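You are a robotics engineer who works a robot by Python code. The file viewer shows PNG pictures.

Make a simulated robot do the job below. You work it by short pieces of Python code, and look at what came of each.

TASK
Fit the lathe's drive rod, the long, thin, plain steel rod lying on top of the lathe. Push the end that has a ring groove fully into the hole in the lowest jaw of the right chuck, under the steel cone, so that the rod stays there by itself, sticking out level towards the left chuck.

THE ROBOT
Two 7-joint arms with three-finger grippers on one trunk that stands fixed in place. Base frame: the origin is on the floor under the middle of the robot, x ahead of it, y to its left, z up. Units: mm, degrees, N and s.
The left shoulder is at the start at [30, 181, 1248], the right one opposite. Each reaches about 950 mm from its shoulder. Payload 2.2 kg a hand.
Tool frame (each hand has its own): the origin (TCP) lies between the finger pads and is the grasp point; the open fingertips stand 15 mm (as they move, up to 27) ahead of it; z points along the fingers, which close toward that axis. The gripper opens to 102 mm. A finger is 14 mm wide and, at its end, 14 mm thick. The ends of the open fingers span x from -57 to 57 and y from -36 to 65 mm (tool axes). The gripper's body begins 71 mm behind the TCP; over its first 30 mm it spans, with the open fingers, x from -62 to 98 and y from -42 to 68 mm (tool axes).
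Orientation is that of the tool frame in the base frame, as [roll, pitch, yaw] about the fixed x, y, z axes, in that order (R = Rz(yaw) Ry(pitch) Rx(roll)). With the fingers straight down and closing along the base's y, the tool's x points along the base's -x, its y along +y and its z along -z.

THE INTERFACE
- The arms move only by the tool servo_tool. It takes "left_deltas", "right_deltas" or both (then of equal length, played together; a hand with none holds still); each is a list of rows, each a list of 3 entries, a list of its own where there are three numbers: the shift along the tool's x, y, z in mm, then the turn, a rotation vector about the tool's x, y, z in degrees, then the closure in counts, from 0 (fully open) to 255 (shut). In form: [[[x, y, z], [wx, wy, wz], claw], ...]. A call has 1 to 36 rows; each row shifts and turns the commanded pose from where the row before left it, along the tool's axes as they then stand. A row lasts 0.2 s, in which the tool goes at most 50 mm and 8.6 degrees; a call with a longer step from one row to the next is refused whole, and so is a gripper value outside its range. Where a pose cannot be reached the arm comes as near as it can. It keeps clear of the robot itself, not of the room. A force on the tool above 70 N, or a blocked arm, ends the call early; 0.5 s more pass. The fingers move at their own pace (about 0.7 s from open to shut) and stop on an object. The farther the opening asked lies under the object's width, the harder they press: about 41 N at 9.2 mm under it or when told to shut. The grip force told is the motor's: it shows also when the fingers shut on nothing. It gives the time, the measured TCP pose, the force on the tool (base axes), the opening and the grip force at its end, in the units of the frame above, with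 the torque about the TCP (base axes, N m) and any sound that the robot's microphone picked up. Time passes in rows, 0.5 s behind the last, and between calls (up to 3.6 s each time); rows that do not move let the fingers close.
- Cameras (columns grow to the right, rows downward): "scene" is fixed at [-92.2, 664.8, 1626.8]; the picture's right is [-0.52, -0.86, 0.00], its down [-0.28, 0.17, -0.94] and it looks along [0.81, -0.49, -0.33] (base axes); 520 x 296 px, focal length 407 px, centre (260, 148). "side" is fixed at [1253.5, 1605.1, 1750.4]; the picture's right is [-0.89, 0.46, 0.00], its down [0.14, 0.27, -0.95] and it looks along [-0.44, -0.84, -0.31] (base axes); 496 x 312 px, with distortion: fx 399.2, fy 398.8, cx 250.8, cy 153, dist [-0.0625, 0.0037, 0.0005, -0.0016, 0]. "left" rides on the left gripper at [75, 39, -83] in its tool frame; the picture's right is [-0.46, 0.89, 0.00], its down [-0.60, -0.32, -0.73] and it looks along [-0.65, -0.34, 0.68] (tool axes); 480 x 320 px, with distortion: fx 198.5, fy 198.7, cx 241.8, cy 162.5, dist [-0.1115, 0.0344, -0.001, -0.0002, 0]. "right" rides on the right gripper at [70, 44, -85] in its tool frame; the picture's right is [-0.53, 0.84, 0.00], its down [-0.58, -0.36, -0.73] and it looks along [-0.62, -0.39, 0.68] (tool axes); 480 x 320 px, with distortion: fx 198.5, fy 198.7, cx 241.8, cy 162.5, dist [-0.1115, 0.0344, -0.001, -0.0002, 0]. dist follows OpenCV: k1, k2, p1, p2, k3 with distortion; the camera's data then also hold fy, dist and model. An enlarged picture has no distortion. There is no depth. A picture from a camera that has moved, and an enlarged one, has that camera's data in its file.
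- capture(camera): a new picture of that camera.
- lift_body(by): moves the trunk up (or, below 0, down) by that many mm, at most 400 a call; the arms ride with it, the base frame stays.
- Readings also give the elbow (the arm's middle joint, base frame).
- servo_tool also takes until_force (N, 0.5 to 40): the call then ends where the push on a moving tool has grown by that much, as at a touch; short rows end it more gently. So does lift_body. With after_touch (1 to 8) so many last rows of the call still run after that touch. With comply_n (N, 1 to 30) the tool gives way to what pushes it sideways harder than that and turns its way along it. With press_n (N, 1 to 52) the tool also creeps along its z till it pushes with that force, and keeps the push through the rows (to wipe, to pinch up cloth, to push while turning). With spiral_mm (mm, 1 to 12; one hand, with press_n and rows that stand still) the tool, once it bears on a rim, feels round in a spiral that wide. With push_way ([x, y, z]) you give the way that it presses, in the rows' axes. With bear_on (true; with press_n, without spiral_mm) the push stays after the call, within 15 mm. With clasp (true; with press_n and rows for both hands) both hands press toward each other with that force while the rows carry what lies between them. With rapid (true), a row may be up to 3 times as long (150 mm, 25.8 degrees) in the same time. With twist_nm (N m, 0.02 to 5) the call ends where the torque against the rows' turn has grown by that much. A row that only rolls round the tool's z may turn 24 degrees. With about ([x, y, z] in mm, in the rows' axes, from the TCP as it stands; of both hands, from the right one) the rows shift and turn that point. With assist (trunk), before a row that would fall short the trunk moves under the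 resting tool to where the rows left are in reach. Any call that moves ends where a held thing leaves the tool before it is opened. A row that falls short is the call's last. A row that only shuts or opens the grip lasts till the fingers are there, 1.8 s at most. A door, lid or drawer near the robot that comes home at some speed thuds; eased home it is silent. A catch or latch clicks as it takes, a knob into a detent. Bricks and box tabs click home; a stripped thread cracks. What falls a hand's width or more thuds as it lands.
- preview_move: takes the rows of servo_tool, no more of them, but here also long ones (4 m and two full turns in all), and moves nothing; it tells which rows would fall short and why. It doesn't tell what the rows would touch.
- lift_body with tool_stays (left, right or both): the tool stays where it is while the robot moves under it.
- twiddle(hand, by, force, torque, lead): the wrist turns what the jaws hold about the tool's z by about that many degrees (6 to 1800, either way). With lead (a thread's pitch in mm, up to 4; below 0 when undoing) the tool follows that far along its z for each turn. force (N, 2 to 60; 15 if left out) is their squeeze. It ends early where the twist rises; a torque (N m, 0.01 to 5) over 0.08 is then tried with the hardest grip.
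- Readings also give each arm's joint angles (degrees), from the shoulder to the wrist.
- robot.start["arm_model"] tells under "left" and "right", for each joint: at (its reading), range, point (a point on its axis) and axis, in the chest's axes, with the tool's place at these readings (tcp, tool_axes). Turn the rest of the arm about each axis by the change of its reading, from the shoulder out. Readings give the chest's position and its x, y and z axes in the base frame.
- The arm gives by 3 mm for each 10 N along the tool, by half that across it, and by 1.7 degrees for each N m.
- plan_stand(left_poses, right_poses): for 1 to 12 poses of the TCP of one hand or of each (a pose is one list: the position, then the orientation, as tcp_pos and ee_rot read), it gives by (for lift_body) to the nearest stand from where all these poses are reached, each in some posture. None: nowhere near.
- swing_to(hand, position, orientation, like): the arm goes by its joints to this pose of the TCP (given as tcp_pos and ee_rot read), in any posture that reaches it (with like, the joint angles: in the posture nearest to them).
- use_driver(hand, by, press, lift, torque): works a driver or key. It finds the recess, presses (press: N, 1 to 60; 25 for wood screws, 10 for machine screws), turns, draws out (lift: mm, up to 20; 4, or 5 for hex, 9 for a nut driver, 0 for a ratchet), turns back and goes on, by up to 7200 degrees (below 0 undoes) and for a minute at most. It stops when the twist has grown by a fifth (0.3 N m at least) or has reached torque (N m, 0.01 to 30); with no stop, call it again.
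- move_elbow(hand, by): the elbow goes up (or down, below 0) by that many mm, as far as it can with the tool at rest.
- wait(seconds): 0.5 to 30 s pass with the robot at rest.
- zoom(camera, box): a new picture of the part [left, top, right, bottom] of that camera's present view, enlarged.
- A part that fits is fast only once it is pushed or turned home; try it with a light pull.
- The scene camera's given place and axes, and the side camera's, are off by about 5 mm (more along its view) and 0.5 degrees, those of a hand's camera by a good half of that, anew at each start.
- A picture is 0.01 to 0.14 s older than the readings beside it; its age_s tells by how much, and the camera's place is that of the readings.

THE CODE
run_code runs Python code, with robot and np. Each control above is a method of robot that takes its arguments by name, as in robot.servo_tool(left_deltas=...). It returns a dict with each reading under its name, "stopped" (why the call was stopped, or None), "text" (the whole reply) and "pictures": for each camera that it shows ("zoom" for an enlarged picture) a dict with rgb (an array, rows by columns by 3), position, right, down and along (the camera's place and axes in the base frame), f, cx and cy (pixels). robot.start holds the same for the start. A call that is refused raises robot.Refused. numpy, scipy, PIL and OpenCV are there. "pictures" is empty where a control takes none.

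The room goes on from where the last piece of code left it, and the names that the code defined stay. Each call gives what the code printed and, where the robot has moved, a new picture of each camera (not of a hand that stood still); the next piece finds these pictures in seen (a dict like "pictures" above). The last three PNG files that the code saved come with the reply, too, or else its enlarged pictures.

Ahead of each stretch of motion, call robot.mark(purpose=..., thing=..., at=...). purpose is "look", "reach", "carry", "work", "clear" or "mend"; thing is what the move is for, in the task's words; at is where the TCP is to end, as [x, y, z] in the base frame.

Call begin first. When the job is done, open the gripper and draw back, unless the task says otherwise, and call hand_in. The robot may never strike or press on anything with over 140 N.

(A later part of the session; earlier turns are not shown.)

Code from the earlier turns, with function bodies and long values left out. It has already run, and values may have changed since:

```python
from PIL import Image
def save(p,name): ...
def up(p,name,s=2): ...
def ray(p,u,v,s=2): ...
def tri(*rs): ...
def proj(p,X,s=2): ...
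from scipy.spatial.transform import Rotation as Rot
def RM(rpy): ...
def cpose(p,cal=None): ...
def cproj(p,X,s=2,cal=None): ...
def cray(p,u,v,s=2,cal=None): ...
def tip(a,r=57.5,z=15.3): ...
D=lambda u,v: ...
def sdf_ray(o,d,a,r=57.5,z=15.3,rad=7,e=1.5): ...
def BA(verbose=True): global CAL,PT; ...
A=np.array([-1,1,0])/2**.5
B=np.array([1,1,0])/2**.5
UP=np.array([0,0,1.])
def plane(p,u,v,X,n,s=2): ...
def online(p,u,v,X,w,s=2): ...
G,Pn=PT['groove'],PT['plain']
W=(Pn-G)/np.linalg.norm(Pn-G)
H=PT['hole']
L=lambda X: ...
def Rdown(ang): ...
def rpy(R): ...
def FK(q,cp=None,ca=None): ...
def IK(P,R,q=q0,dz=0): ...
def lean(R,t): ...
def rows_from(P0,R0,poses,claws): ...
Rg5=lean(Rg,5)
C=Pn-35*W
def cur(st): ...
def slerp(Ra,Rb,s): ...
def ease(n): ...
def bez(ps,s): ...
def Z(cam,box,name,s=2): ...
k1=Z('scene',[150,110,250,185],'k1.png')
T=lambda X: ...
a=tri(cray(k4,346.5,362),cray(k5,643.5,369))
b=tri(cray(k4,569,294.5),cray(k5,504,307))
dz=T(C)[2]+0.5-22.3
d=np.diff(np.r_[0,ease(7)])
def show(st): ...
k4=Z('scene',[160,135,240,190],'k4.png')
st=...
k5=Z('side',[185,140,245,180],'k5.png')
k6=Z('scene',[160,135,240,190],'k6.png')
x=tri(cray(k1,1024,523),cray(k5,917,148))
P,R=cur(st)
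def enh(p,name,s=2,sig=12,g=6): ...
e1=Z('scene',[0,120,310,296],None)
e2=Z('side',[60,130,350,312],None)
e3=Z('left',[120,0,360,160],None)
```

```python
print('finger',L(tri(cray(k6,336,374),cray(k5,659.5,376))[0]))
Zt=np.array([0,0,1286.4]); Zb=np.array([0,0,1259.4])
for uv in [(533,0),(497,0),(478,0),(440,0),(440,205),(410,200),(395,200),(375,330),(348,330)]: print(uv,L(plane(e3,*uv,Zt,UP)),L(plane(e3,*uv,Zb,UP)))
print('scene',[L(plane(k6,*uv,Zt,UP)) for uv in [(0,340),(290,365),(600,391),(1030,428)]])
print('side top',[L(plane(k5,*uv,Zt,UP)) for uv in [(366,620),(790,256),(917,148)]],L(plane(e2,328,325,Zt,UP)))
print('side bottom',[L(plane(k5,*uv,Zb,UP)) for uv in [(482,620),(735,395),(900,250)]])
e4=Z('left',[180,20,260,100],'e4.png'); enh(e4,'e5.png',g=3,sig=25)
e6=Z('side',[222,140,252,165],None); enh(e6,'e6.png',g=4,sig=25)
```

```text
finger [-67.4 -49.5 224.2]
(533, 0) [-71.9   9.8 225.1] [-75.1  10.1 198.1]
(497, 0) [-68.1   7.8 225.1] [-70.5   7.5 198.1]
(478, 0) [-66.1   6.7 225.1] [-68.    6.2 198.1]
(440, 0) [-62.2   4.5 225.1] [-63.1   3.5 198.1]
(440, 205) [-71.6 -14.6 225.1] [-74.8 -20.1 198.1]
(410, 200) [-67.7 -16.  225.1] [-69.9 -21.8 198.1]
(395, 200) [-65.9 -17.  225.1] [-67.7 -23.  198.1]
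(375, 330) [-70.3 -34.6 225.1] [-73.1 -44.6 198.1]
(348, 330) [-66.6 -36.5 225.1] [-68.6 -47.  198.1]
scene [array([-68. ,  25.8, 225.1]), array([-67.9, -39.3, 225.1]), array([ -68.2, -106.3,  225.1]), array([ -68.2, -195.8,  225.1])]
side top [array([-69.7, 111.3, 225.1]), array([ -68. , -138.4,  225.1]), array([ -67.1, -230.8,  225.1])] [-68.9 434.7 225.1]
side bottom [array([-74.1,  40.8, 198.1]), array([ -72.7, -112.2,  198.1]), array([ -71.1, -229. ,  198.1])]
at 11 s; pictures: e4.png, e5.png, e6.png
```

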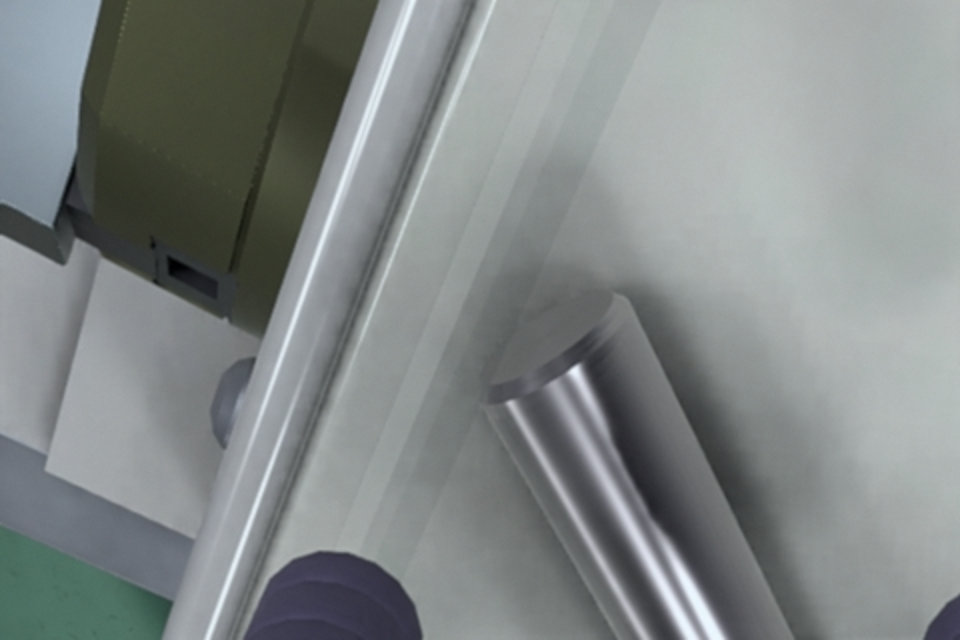

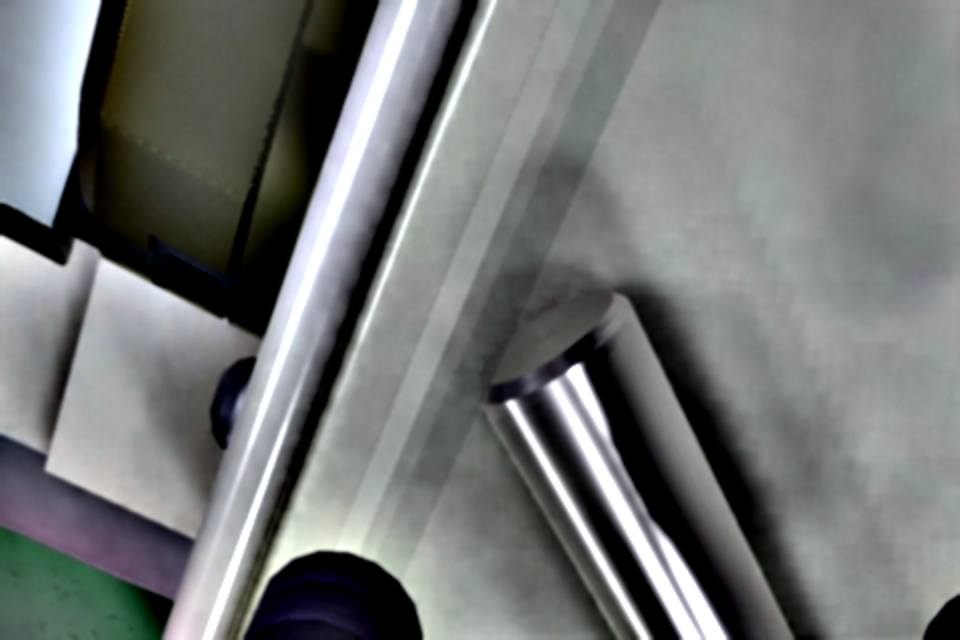

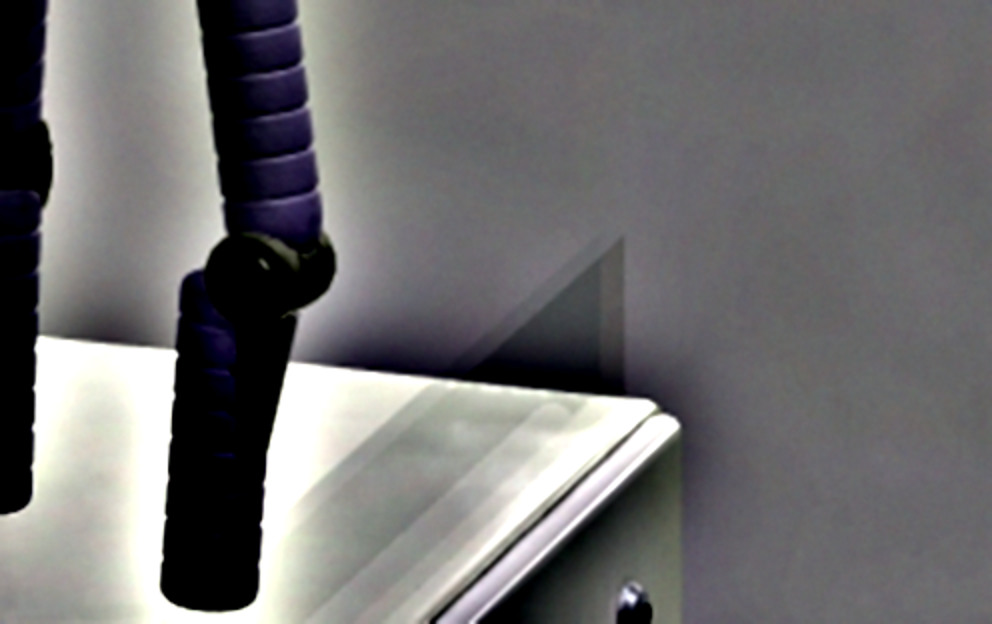

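```python
C=Pn-52*W; Pg=C-Rg5@np.array([0,4.8,22.0])
robot.mark(purpose='mend',thing='drive rod',at=(Pg+27*UP).round(1).tolist())
st=robot.servo_tool(left_deltas=[[[0,0,-4],[0,0,0],135],[[-5,0,-2],[0,0,0],145],[[-8,-.5,0],[0,0,0],145],[[-3,-.3,2],[0,0,0],145]]); show(st)
P,R=cur(st); print(L(P+R@tip(-30,29,27)),T(C),T(Pn))
robot.mark(purpose='reach',thing='drive rod',at=Pg.round(1).tolist())
if L(P+R@tip(-30,29,27))[0]<-85:
    dz=T(C)[2]-21.5; dy=T(C)[1]+1.3-4.8
    d=np.diff(np.r_[0,ease(7)])
    st=robot.servo_tool(left_deltas=[[[0,dy*k,dz*k],[0,0,0],145] for k in d],until_force=5); show(st)
    k4=Z('scene',[160,135,240,190],'k4.png')
    if st['left_tcp_pos'][2]<1290.3:
        st=robot.servo_tool(left_deltas=[[[0,0,0],[0,0,0],255]]); show(st)
k5=Z('side',[185,140,245,180],'k5.png')
k6=Z('scene',[160,135,240,190],'k6.png')
```

```text
{'stopped': None, 'time': 12.7, 'left_tcp_pos': [738.1, 339.8, 1315.4], 'left_ee_rot': [175.0, 0.0, 101.7], 'left_ft_force': [-0.5, 0.2, -0.4], 'left_moment': [0.01, 0.02, 0.0], 'left_finger_gap': 41.5, 'left_gripper_force': 0.0, 'left_joint angles': [9.0, 60.2, 0.2, 36.5, -20.6, 75.1, -84.2]} ["left joints allow a turn about the tool's z of: [80.0, -260.0]"]
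[-86.8 -59.3 226. ] [ 0.2  4.4 49.1] [52.2  4.5 49.1]
{'stopped': None, 'time': 14.6, 'left_tcp_pos': [742.3, 340.1, 1288.7], 'left_ee_rot': [175.0, 0.0, 101.6], 'left_ft_force': [-0.3, -0.6, 0.4], 'left_moment': [0.02, -0.01, 0.01], 'left_finger_gap': 41.5, 'left_gripper_force': 0.0, 'left_joint angles': [9.8, 62.6, 0.6, 35.3, -20.7, 73.4, -84.4]} ["left joints allow a turn about the tool's z of: [80.0, -260.0]"]
{'stopped': None, 'time': 15.7, 'left_tcp_pos': [741.8, 341.0, 1288.2], 'left_ee_rot': [175.0, -0.1, 101.6], 'left_ft_force': [-0.4, -0.1, 0.1], 'left_moment': [0.01, 0.0, -0.03], 'left_finger_gap': 21.9, 'left_gripper_force': 41.0, 'left_joint angles': [9.8, 62.4, 0.8, 35.6, -20.8, 73.2, -84.4]} ["left joints allow a turn about the tool's z of: [80.0, -260.0]"]
at 16 s; pictures: scene, left, side, k4.png, k5.png, k6.png
```

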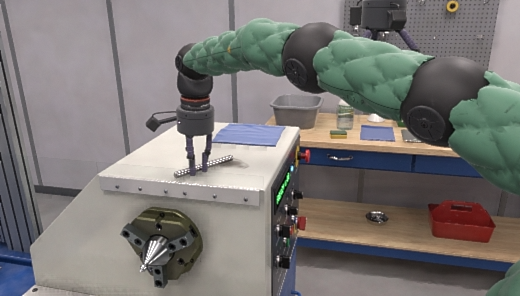

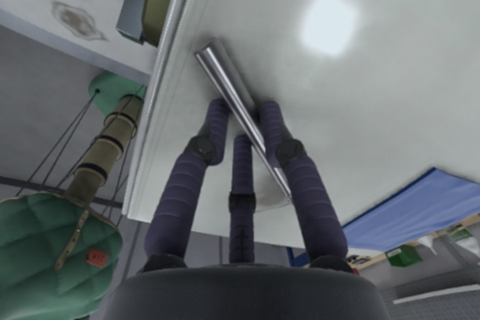

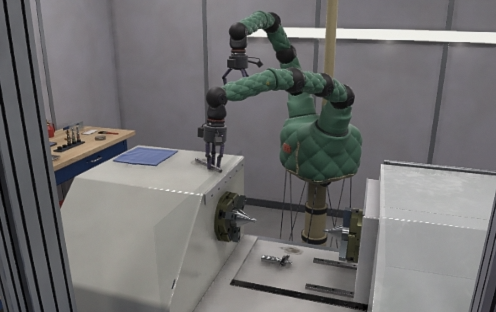

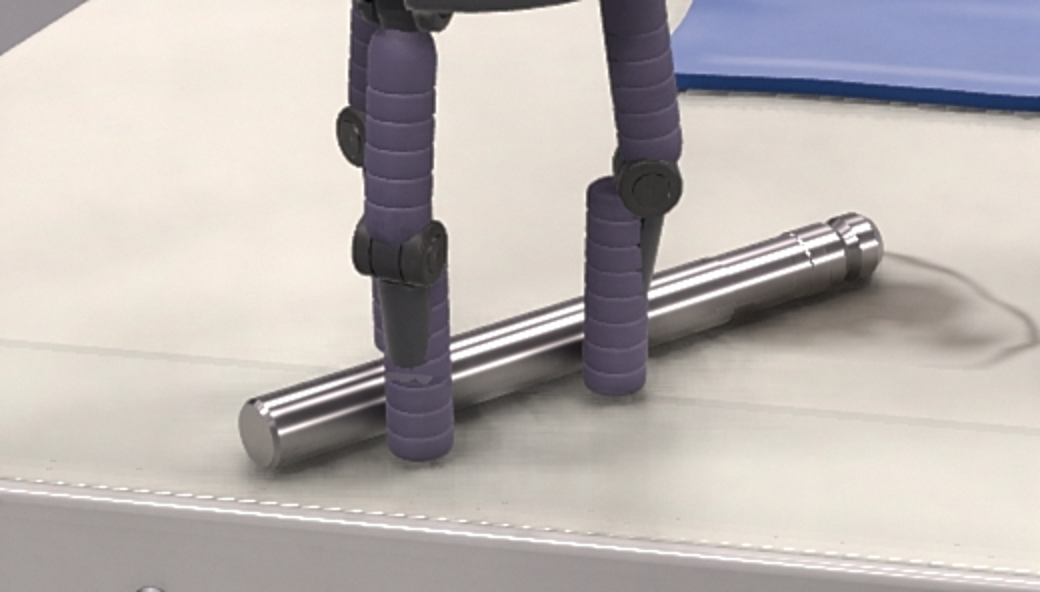

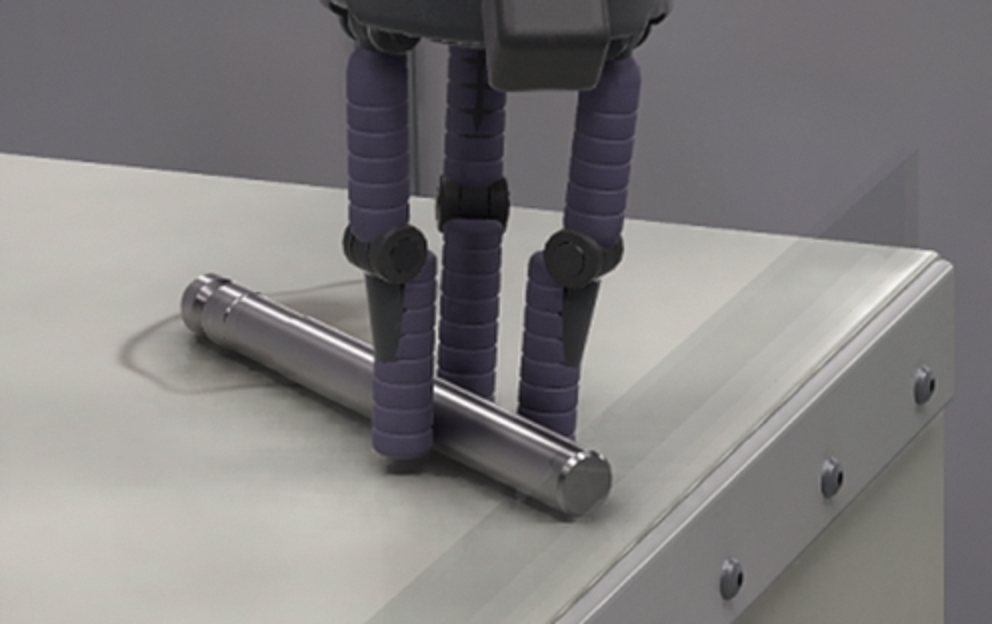

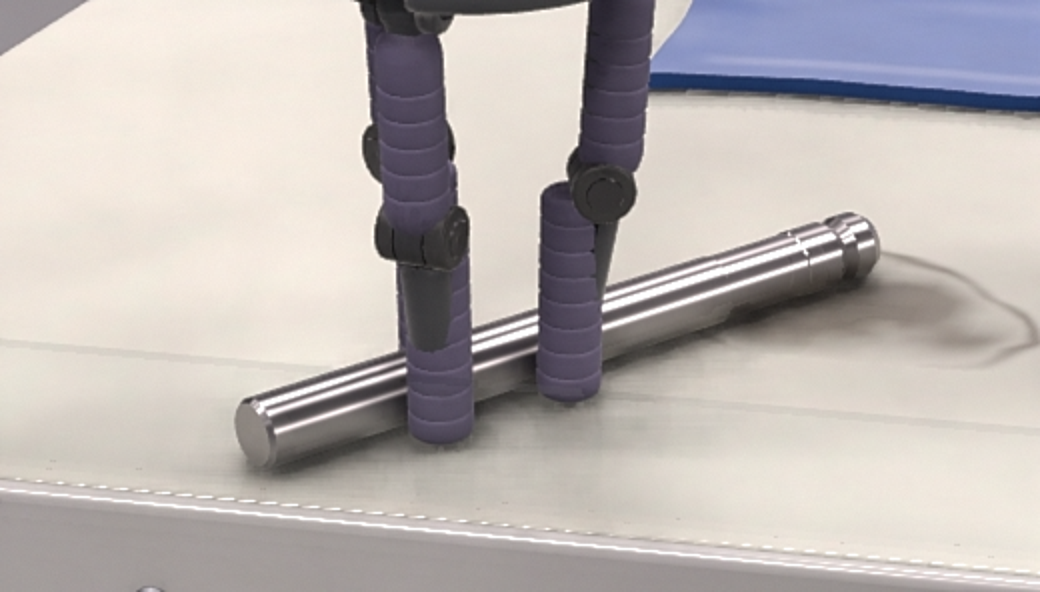

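```python
P,R=cur(st); stg=st
Ri=lean(Rdown(135),15)
robot.mark(purpose='carry',thing='drive rod',at=(H+A*12-Ri@np.array([-108.5,4,21.5])).round(1).tolist())
m0=Z('left',[160,25,340,215],None)
poses=[(bez([P,P+15*UP-6*A,P+58*UP-2*A],s),R) for s in ease(7)]
st=robot.servo_tool(left_deltas=rows_from(P,R,poses,255)); show(st)
m1=Z('scene',[160,115,240,170],'m1.png')
m2=Z('side',[180,130,240,170],'m2.png')
m3=Z('left',[160,25,340,215],'m3.png')
P,R=cur(st)
for X in ([52,4,21.5],[-108.5,4,21.5]): print([cproj(p,P+R@X).round(0) for p in (m1,m2,m3)])
```

```text
{'stopped': None, 'time': 18.2, 'left_tcp_pos': [744.0, 339.9, 1347.0], 'left_ee_rot': [175.2, -0.3, 101.7], 'left_ft_force': [-0.1, 0.1, -2.7], 'left_moment': [0.07, 0.02, 0.0], 'left_finger_gap': 21.9, 'left_gripper_force': 40.7, 'left_joint angles': [8.1, 63.8, -3.7, 30.6, -20.5, 81.5, -85.7]} ["left joints allow a turn about the tool's z of: [80.0, -260.0]"]
[array([232., 375.]), array([651., 388.]), array([317.,  94.])]
[array([847., 212.]), array([267., 230.]), array([624., 594.])]
at 18 s; pictures: scene, left, side, m1.png, m2.png, m3.png
```

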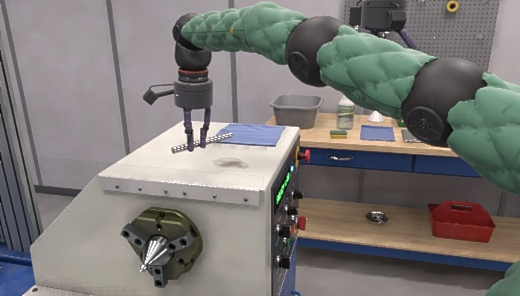

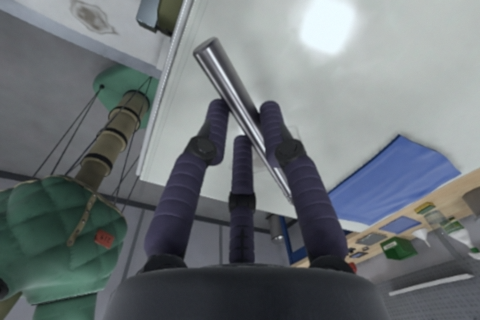

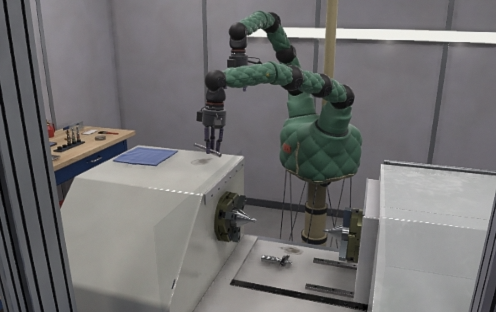

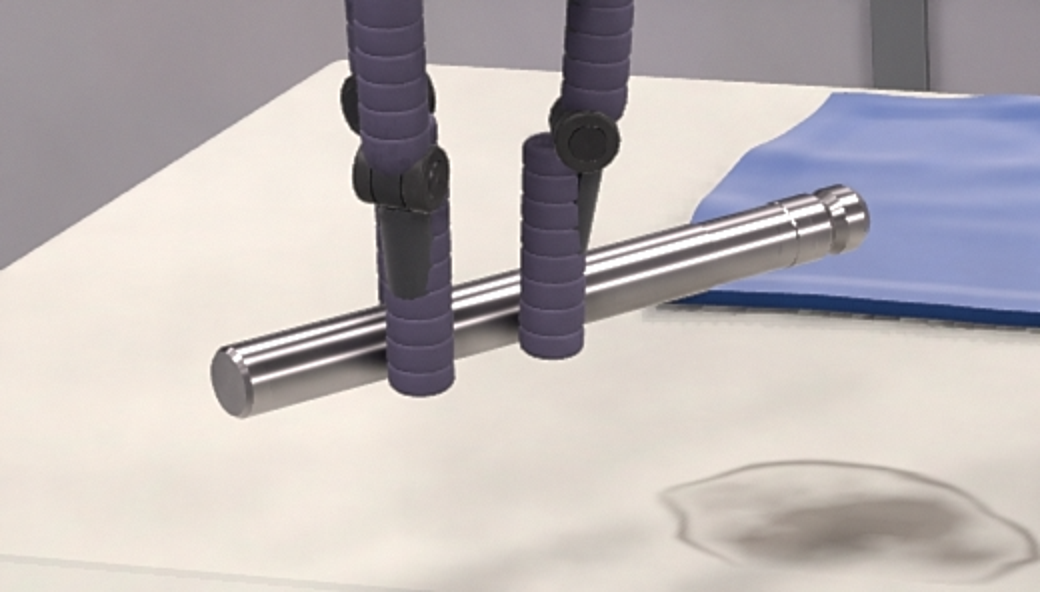

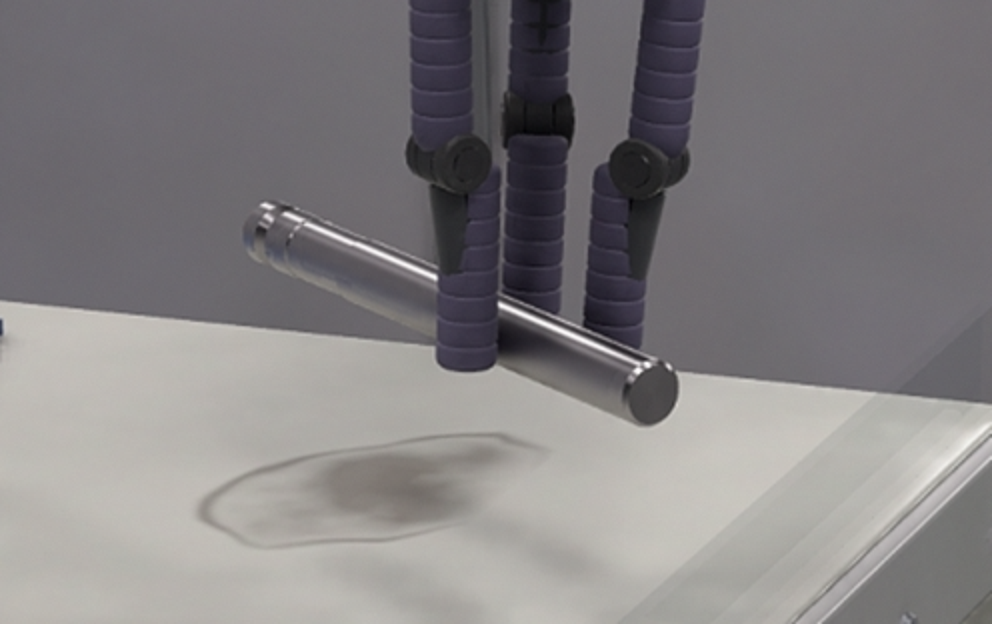

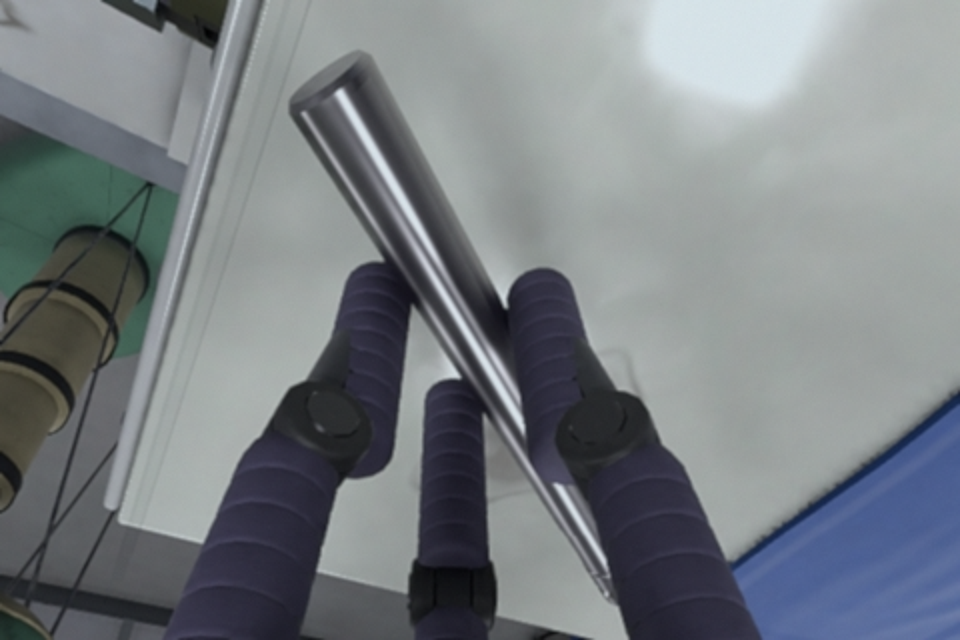

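```python
pe=tri(cray(m1,228,383),cray(m2,654,394)); ge=tri(cray(m1,853,215),cray(m2,264,229))
print(pe,T(pe[0]),ge,T(ge[0]))
tp,tg=T(pe[0]),T(ge[0])
e2=Z('side',[200,110,496,312],None); enh(e2,'e2.png',g=4)
e3=Z('left',[0,0,220,220],None); enh(e3,'e3.png',g=3)
def align(R,tp,tg,target):
    w=R@(tp-tg); w/=np.linalg.norm(w); ax=np.cross(w,target)
    return Rot.from_rotvec(ax/np.linalg.norm(ax)*np.arcsin(np.linalg.norm(ax))).as_matrix()@R
Ri=align(lean(Rdown(135),15),tp,tg,A); print(rpy(Ri))
LW=lambda a,b,z:H+a*A+b*B+z*UP
Ppre=H+14*A-Ri@tg; print(L(P),L(Ppre))
ctrl=[P,LW(60,-70,320),LW(260,-60,330),LW(220,-45,40),LW(215,-15,15),Ppre]
sf=np.linspace(0,1,400); pts=np.array([bez(ctrl,s) for s in sf]); ln=np.r_[0,np.cumsum(np.linalg.norm(np.diff(pts,axis=0),axis=1))]
ee=ease(22); poses=[(bez(ctrl,np.interp(e*ln[-1],ln,sf)),slerp(R,Ri,min(1,e/.7))) for e in ee]
q=np.array(st['left_joint angles'])
for p,r in poses:
    q,e,js=IK(p,r,q,dz=199); print(L(p),'tip',L(p+r@tg),'end',L(p+r@tp),e,'elbow',L(js[3]),'j3',L(js[2]))
rows=rows_from(P,R,poses,255)
print(robot.preview_move(left_deltas=rows+rows_from(Ppre,Ri,[(Ppre-60*A,Ri)],255))['text'])
```

```text
(array([ 738.8,  393.2, 1324.9]), [0.1, 0.1]) [53.1  3.8 22.8] (array([ 771.8,  233.2, 1324.6]), [0.4, 0.4]) [-110.2    3.7   22.2]
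[165.0, -0.19, 135.09]
[-118.5  -58.7  285.7] [124.1  -9.5  20.9]
[-115.1  -58.9  286.4] tip [-210.4 -114.2  264. ] end [-73.6 -25.1 264.3] 0.0 elbow [  91.6 -361.4  490.4] j3 [ 188.1 -520.5  447. ]
[-105.2  -59.5  288.2] tip [-201.4 -113.4  265.7] end [-63.3 -26.2 266.2] 0.0 elbow [ 104.6 -361.8  510. ] j3 [ 196.4 -521.6  459.6]
[-89.6 -60.3 290.9] tip [-187.  -111.8  268.2] end [-46.9 -27.9 269.1] 0.0 elbow [ 121.5 -363.3  531.6] j3 [ 207.1 -523.9  473.4]
[-68.7 -61.2 294.1] tip [-167.6 -109.5  271.2] end [-25.1 -29.9 272.4] 0.0 elbow [ 141.1 -366.   553.2] j3 [ 218.7 -527.2  486.1]
[-43.1 -62.1 297. ] tip [-143.9 -106.4  274. ] end [  1.5 -32.1 275.5] 0.0 elbow [ 162.5 -370.   573.1] j3 [ 231.3 -531.6  498. ]
[-13.5 -62.7 298.8] tip [-116.2 -102.5  275.7] end [ 32.2 -34.3 277.5] 0.0 elbow [ 185.  -375.2  591. ] j3 [ 244.  -536.9  508.2]
[ 19.4 -62.9 298.3] tip [-85.1 -97.5 275.1] end [ 66.3 -36.4 277.2] 0.0 elbow [ 207.9 -381.   606.2] j3 [ 256.3 -542.7  516.7]
[ 54.6 -62.6 293.9] tip [-51.6 -91.4 270.7] end [102.8 -38.2 272.9] 0.0 elbow [ 230.  -387.   617.5] j3 [ 268.2 -549.   523.7]
[ 90.6 -61.5 283.7] tip [-17.  -84.3 260.6] end [139.9 -39.4 262.9] 0.0 elbow [ 250.2 -391.5  624.6] j3 [ 278.1 -554.1  528.3]
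[125.1 -59.5 266.2] tip [ 16.2 -75.9 243.3] end [175.5 -39.8 245.4] 0.0 elbow [ 267.1 -393.2  625.9] j3 [ 286.1 -557.8  530.9]
[155.2 -56.4 240.9] tip [ 45.4 -66.3 218.4] end [206.4 -39.3 220.2] 0.0 elbow [ 279.7 -390.8  620.7] j3 [ 292.1 -559.3  531.4]
[178.5 -52.5 209.4] tip [ 68.2 -55.8 187.3] end [230.5 -37.9 188.7] 0.0 elbow [ 287.7 -383.9  609.2] j3 [ 295.5 -557.2  529.3]
[194.3 -47.8 174.3] tip [ 83.9 -44.6 152.8] end [247.  -35.8 153.6] 0.0 elbow [ 291.7 -373.6  592.5] j3 [ 297.  -552.2  524.7]
[203.  -42.5 138.3] tip [ 92.9 -33.  117.4] end [256.2 -32.9 117.4] 0.0 elbow [ 291.9 -361.9  571.3] j3 [ 297.2 -545.5  518.4]
[205.2 -36.6 103.3] tip [ 95.1 -27.1  82.5] end [258.4 -27.1  82.5] 0.0 elbow [ 289.6 -348.8  546.7] j3 [ 295.7 -536.   508.7]
[201.3 -30.2  71.3] tip [ 91.1 -20.7  50.5] end [254.4 -20.7  50.5] 0.0 elbow [ 284.1 -337.6  520.8] j3 [ 293.1 -527.1  498.3]
[190.6 -23.4  44.7] tip [ 80.4 -13.9  23.8] end [243.7 -13.9  23.8] 0.0 elbow [ 275.1 -328.1  496.3] j3 [ 288.6 -518.5  486.7]
[172.9 -17.   27.4] tip [62.8 -7.5  6.6] end [226.1  -7.5   6.6] 0.0 elbow [ 262.7 -322.3  476.4] j3 [ 282.7 -512.4  477.3]
[153.3 -12.7  21.2] tip [43.2 -3.2  0.3] end [206.5  -3.2   0.3] 0.0 elbow [ 250.2 -319.6  465.4] j3 [ 276.6 -508.8  471. ]
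[137.6 -10.6  20.3] tip [27.5 -1.1 -0.5] end [190.8  -1.1  -0.5] 0.0 elbow [ 240.6 -318.9  460.2] j3 [ 272.1 -507.2  467.9]
[127.6  -9.7  20.7] tip [17.5 -0.2 -0.2] end [180.8  -0.2  -0.2] 0.0 elbow [ 234.6 -318.8  457.7] j3 [ 269.2 -506.5  466.4]
[124.1  -9.5  20.9] tip [14.  0.  0.] end [177.3   0.    0. ] 0.0 elbow [ 232.5 -318.7  457.1] j3 [ 268.1 -506.2  465.7]
every row is in reach
at 18 s; pictures: scene, side, e2.png, e3.png
```

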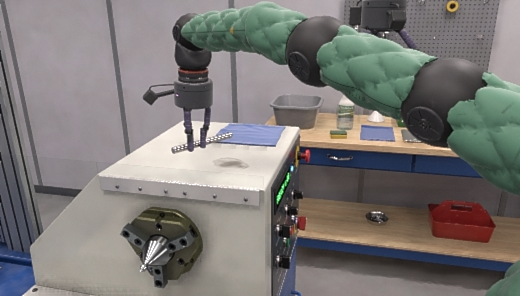

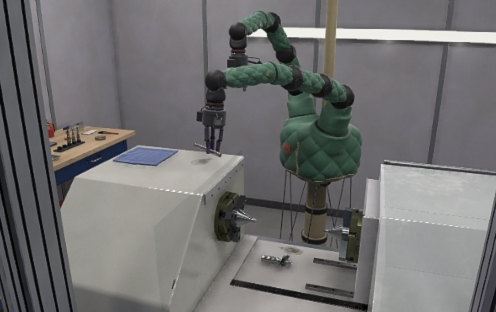

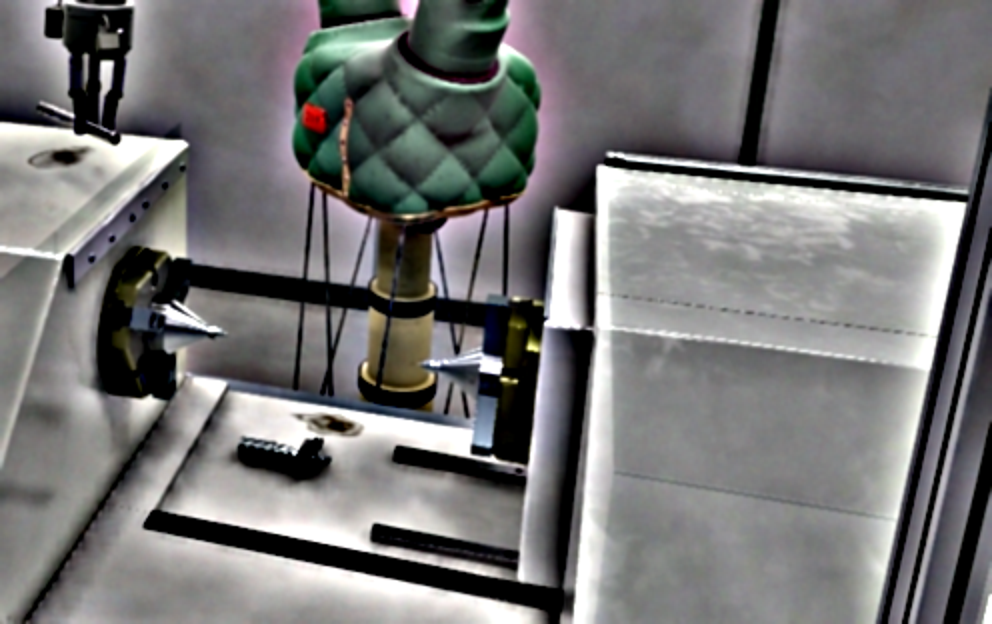

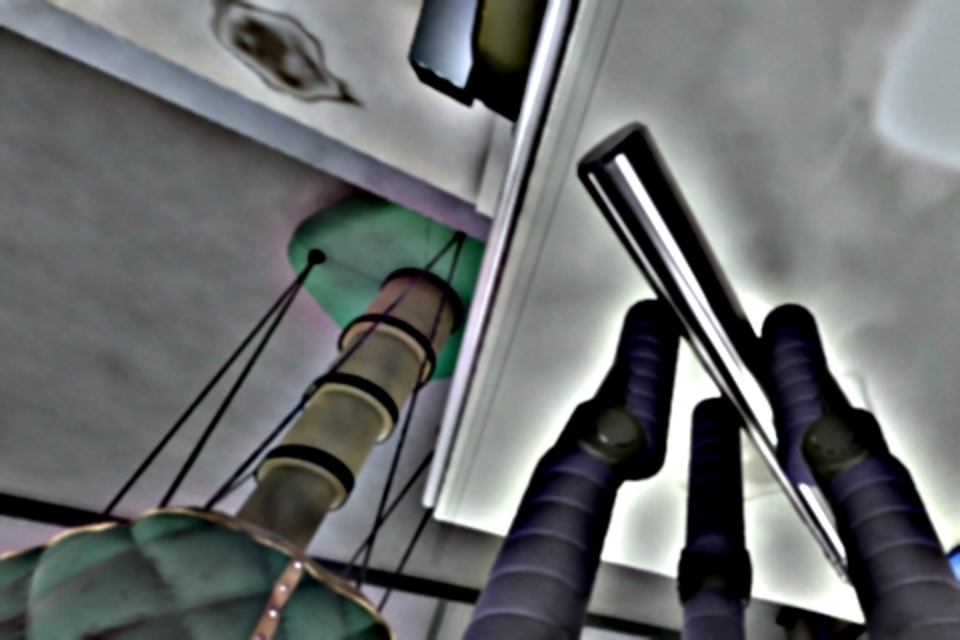

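```python
Ri=align(lean(Rdown(135),9),tp,tg,A)
Ppre=H+14*A-Ri@tg; ctrl[-1]=Ppre
pts=np.array([bez(ctrl,s) for s in sf]); ln=np.r_[0,np.cumsum(np.linalg.norm(np.diff(pts,axis=0),axis=1))]
poses=[(bez(ctrl,np.interp(e*ln[-1],ln,sf)),slerp(R,Ri,min(1,e/.7))) for e in ease(24)]
rows=rows_from(P,R,poses,255)
pv=robot.preview_move(left_deltas=rows+rows_from(Ppre,Ri,[(Ppre-45*A,Ri)],255))['text']; print(pv)
if 'every row' in pv:
    st=robot.servo_tool(left_deltas=rows); show(st)
    P,R=cur(st); print(L(P+R@tg),L(P+R@tp))
    n1=Z('scene',[105,245,185,296],'n1.png')
    n2=Z('side',[222,212,292,252],'n2.png')
    n3=Z('left',[220,140,350,260],'n3.png')
    for X in (P+R@tp,P+R@tg,H): print([cproj(p,X).round(0) for p in (n1,n2,n3)])
```

```text
every row is in reach
{'stopped': None, 'time': 24.4, 'left_tcp_pos': [610.2, 547.6, 1080.0], 'left_ee_rot': [170.9, 0.3, 134.9], 'left_ft_force': [-0.1, 0.3, -3.3], 'left_moment': [0.03, 0.07, -0.02], 'left_finger_gap': 21.9, 'left_gripper_force': 41.3, 'left_joint angles': [33.6, 55.8, 14.2, 50.9, -27.1, 41.4, -62.1]} ["left joints allow a turn about the tool's z of: [110.0, -240.0]"]
[12.7  0.5 -2. ] [175.9   1.   -3.4]
[array([145., 989.]), array([932., 410.]), array([  39., -505.])]
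[array([634., 357.]), array([292., 301.]), array([528., 314.])]
[array([666., 308.]), array([245., 285.]), array([547., 352.])]
at 24 s; pictures: scene, left, side, n1.png, n2.png, n3.png
```

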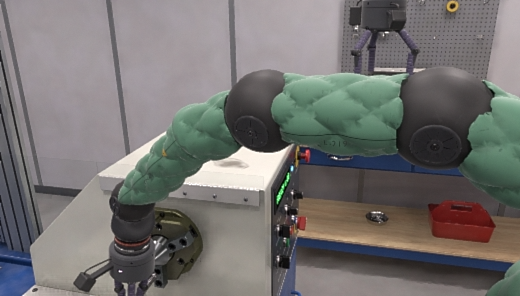

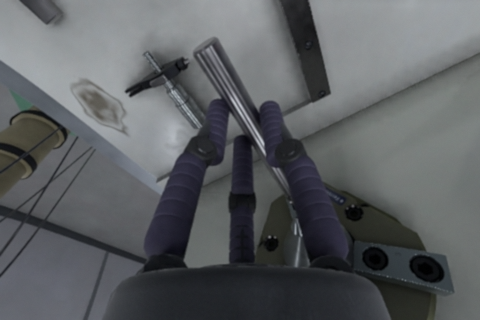

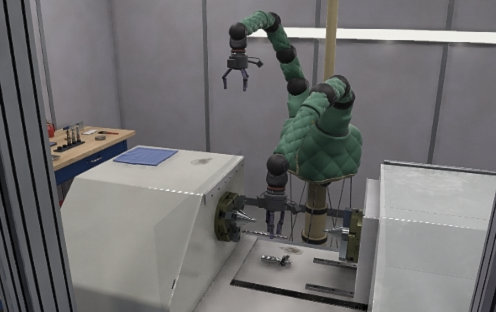

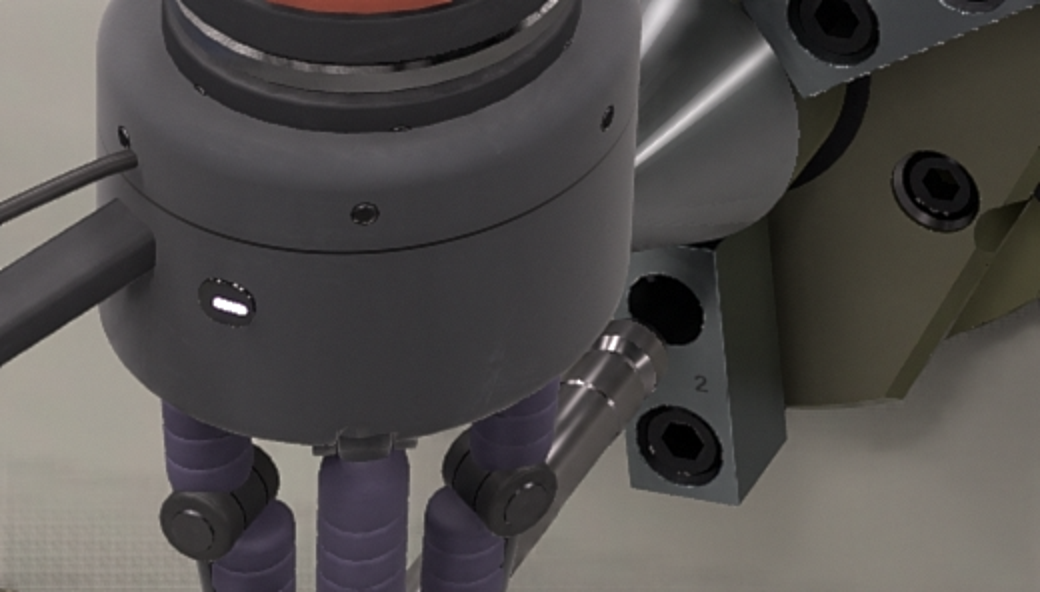

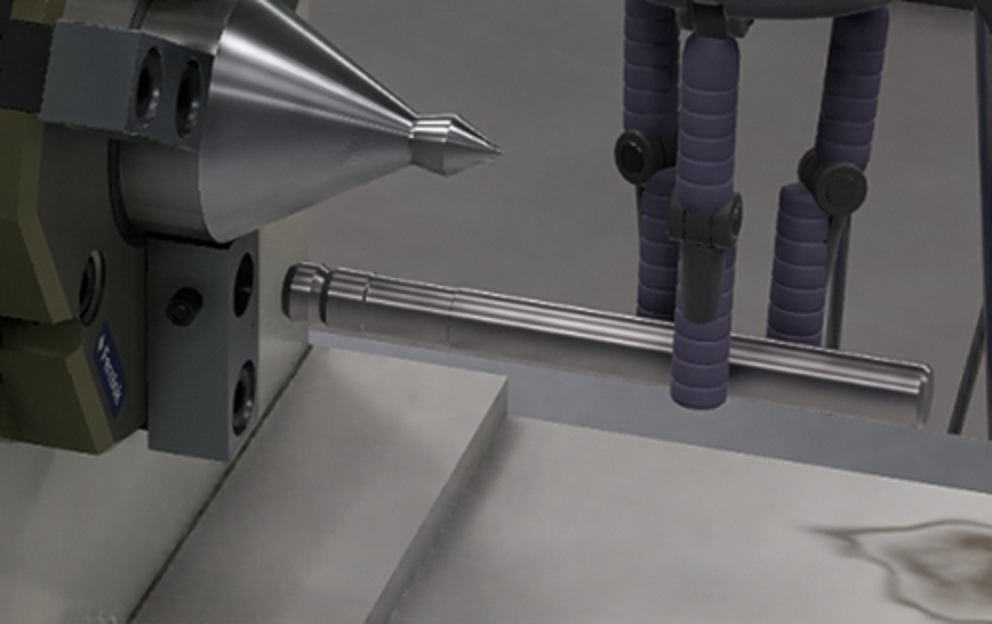

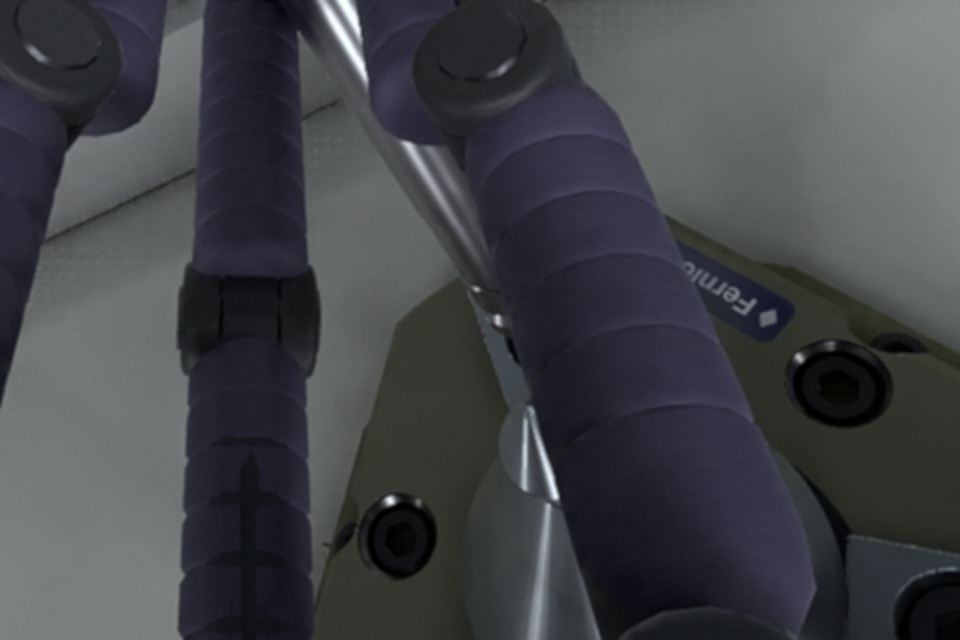

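```python
from PIL import ImageDraw
def overlay(p,name,circles,gamma=0.7):
    a=(255*(np.asarray(p['rgb'])/255.)**gamma).astype('uint8')
    im=Image.fromarray(a); im=im.resize((im.width*2,im.height*2),Image.BICUBIC); dr=ImageDraw.Draw(im)
    for c,r,col in circles:
        for t in np.linspace(0,2*np.pi,24,endpoint=False):
            u,v=cproj(p,c+r*(np.cos(t)*B+np.sin(t)*UP)); dr.ellipse([u-1,v-1,u+1,v+1],fill=col)
    im.save(name)
o1=Z('scene',[130,262,172,296],None); o2=Z('side',[230,221,258,239],None); o3=Z('side',[265,227,293,245],None)
print(L(tri(cray(n1,636,349),cray(n2,291,291))[0]))
cs=[(H,8,'lime'),(H+A*34,7.3,'red'),(H+A*57,7.5,'red'),(H+A*173,7.5,'red')]
overlay(o1,'o1.png',cs);overlay(o2,'o2.png',cs);overlay(o3,'o3.png',cs)
```

```text
[12.5 -0.2  0. ]
at 24 s; pictures: o1.png, o2.png, o3.png
```

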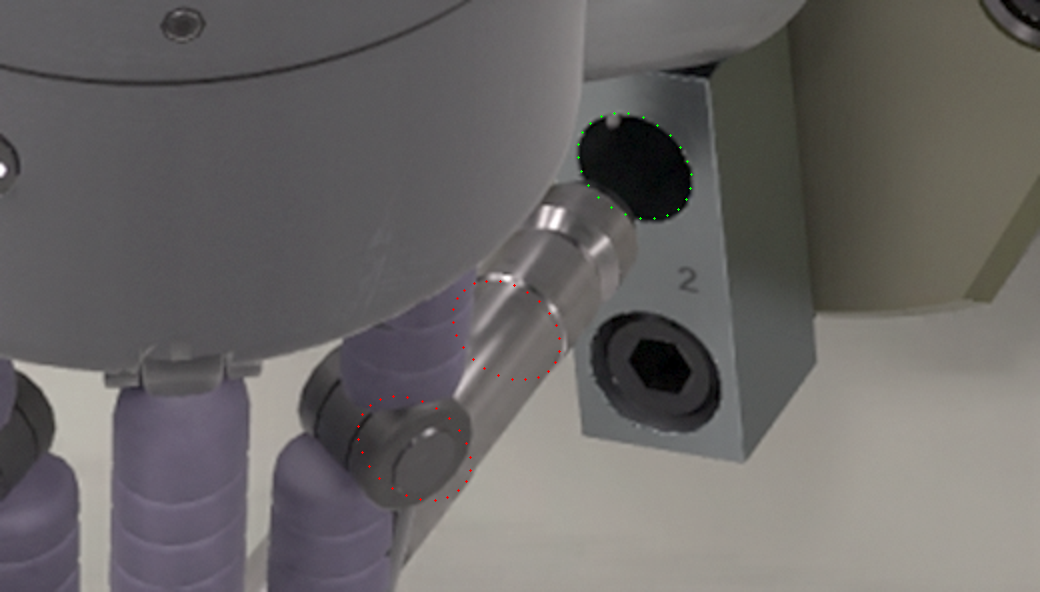

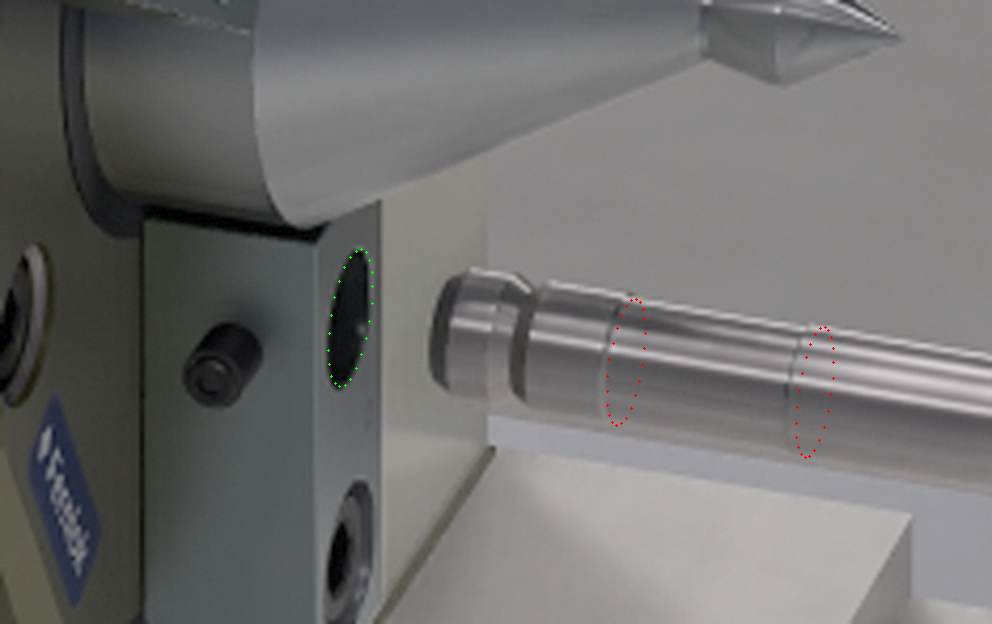

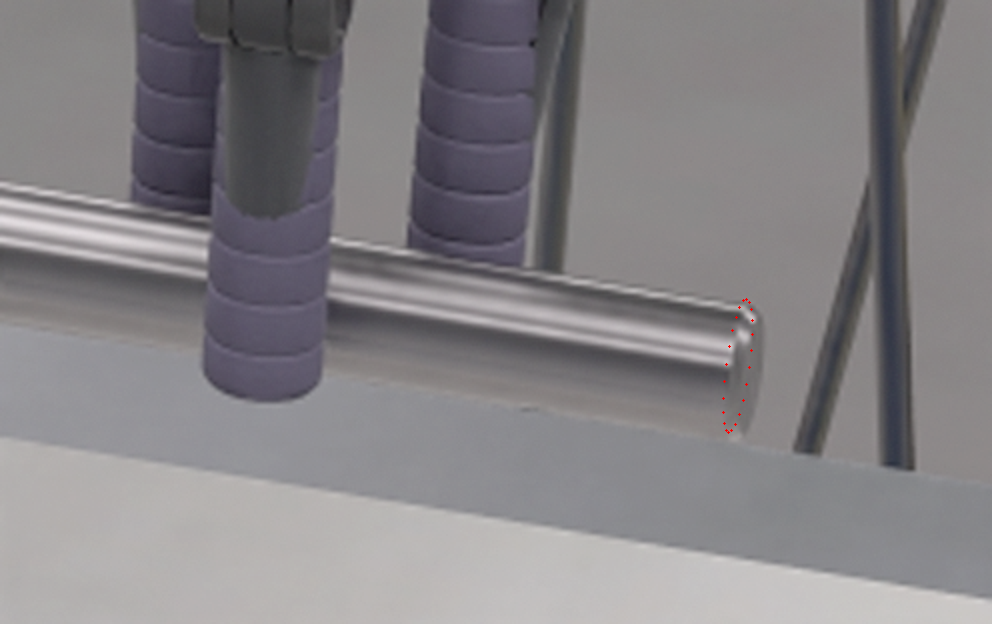

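```python
Pa,Ra=cur(st)
robot.mark(purpose='work',thing='drive rod',at=(Pa-34*A).round(1).tolist())
def brow(v,c=255): return [(Ra.T@v).tolist(),[0,0,0],c]
rows=[brow(-3.5*A+0.1*B-0.1*UP)]*3+[brow(-2*A)]*14
st=robot.servo_tool(left_deltas=rows,until_force=22); show(st)
def rep():
    global P,R,n1,n2,n3
    P,R=cur(st); F=np.array(st['left_ft_force']); print('moved',(L(P)-L(Pa)).round(1),'F',np.array([F@A,F@B,F[2]]).round(1))
    n1=Z('scene',[130,262,172,296],None); overlay(n1,'n1.png',[])
    n2=Z('side',[222,207,292,247],'n2.png')
    n3=Z('side',[230,221,258,239],None); overlay(n3,'n3.png',[])
rep()
```

```text
{'stopped': None, 'time': 28.2, 'left_tcp_pos': [634.1, 522.6, 1080.7], 'left_ee_rot': [171.1, 0.1, 135.1], 'left_ft_force': [-7.9, 7.0, -2.2], 'left_moment': [0.11, 0.16, -0.06], 'left_finger_gap': 21.9, 'left_gripper_force': 41.4, 'left_joint angles': [30.7, 58.8, 13.0, 47.8, -27.8, 43.9, -59.3]} ["left joints allow a turn about the tool's z of: [110.0, -230.0]"]
moved [-34.6  -0.8   0.7] F [10.5 -0.6 -2.2]
at 28 s; pictures: scene, left, side, n1.png, n2.png, n3.png
```

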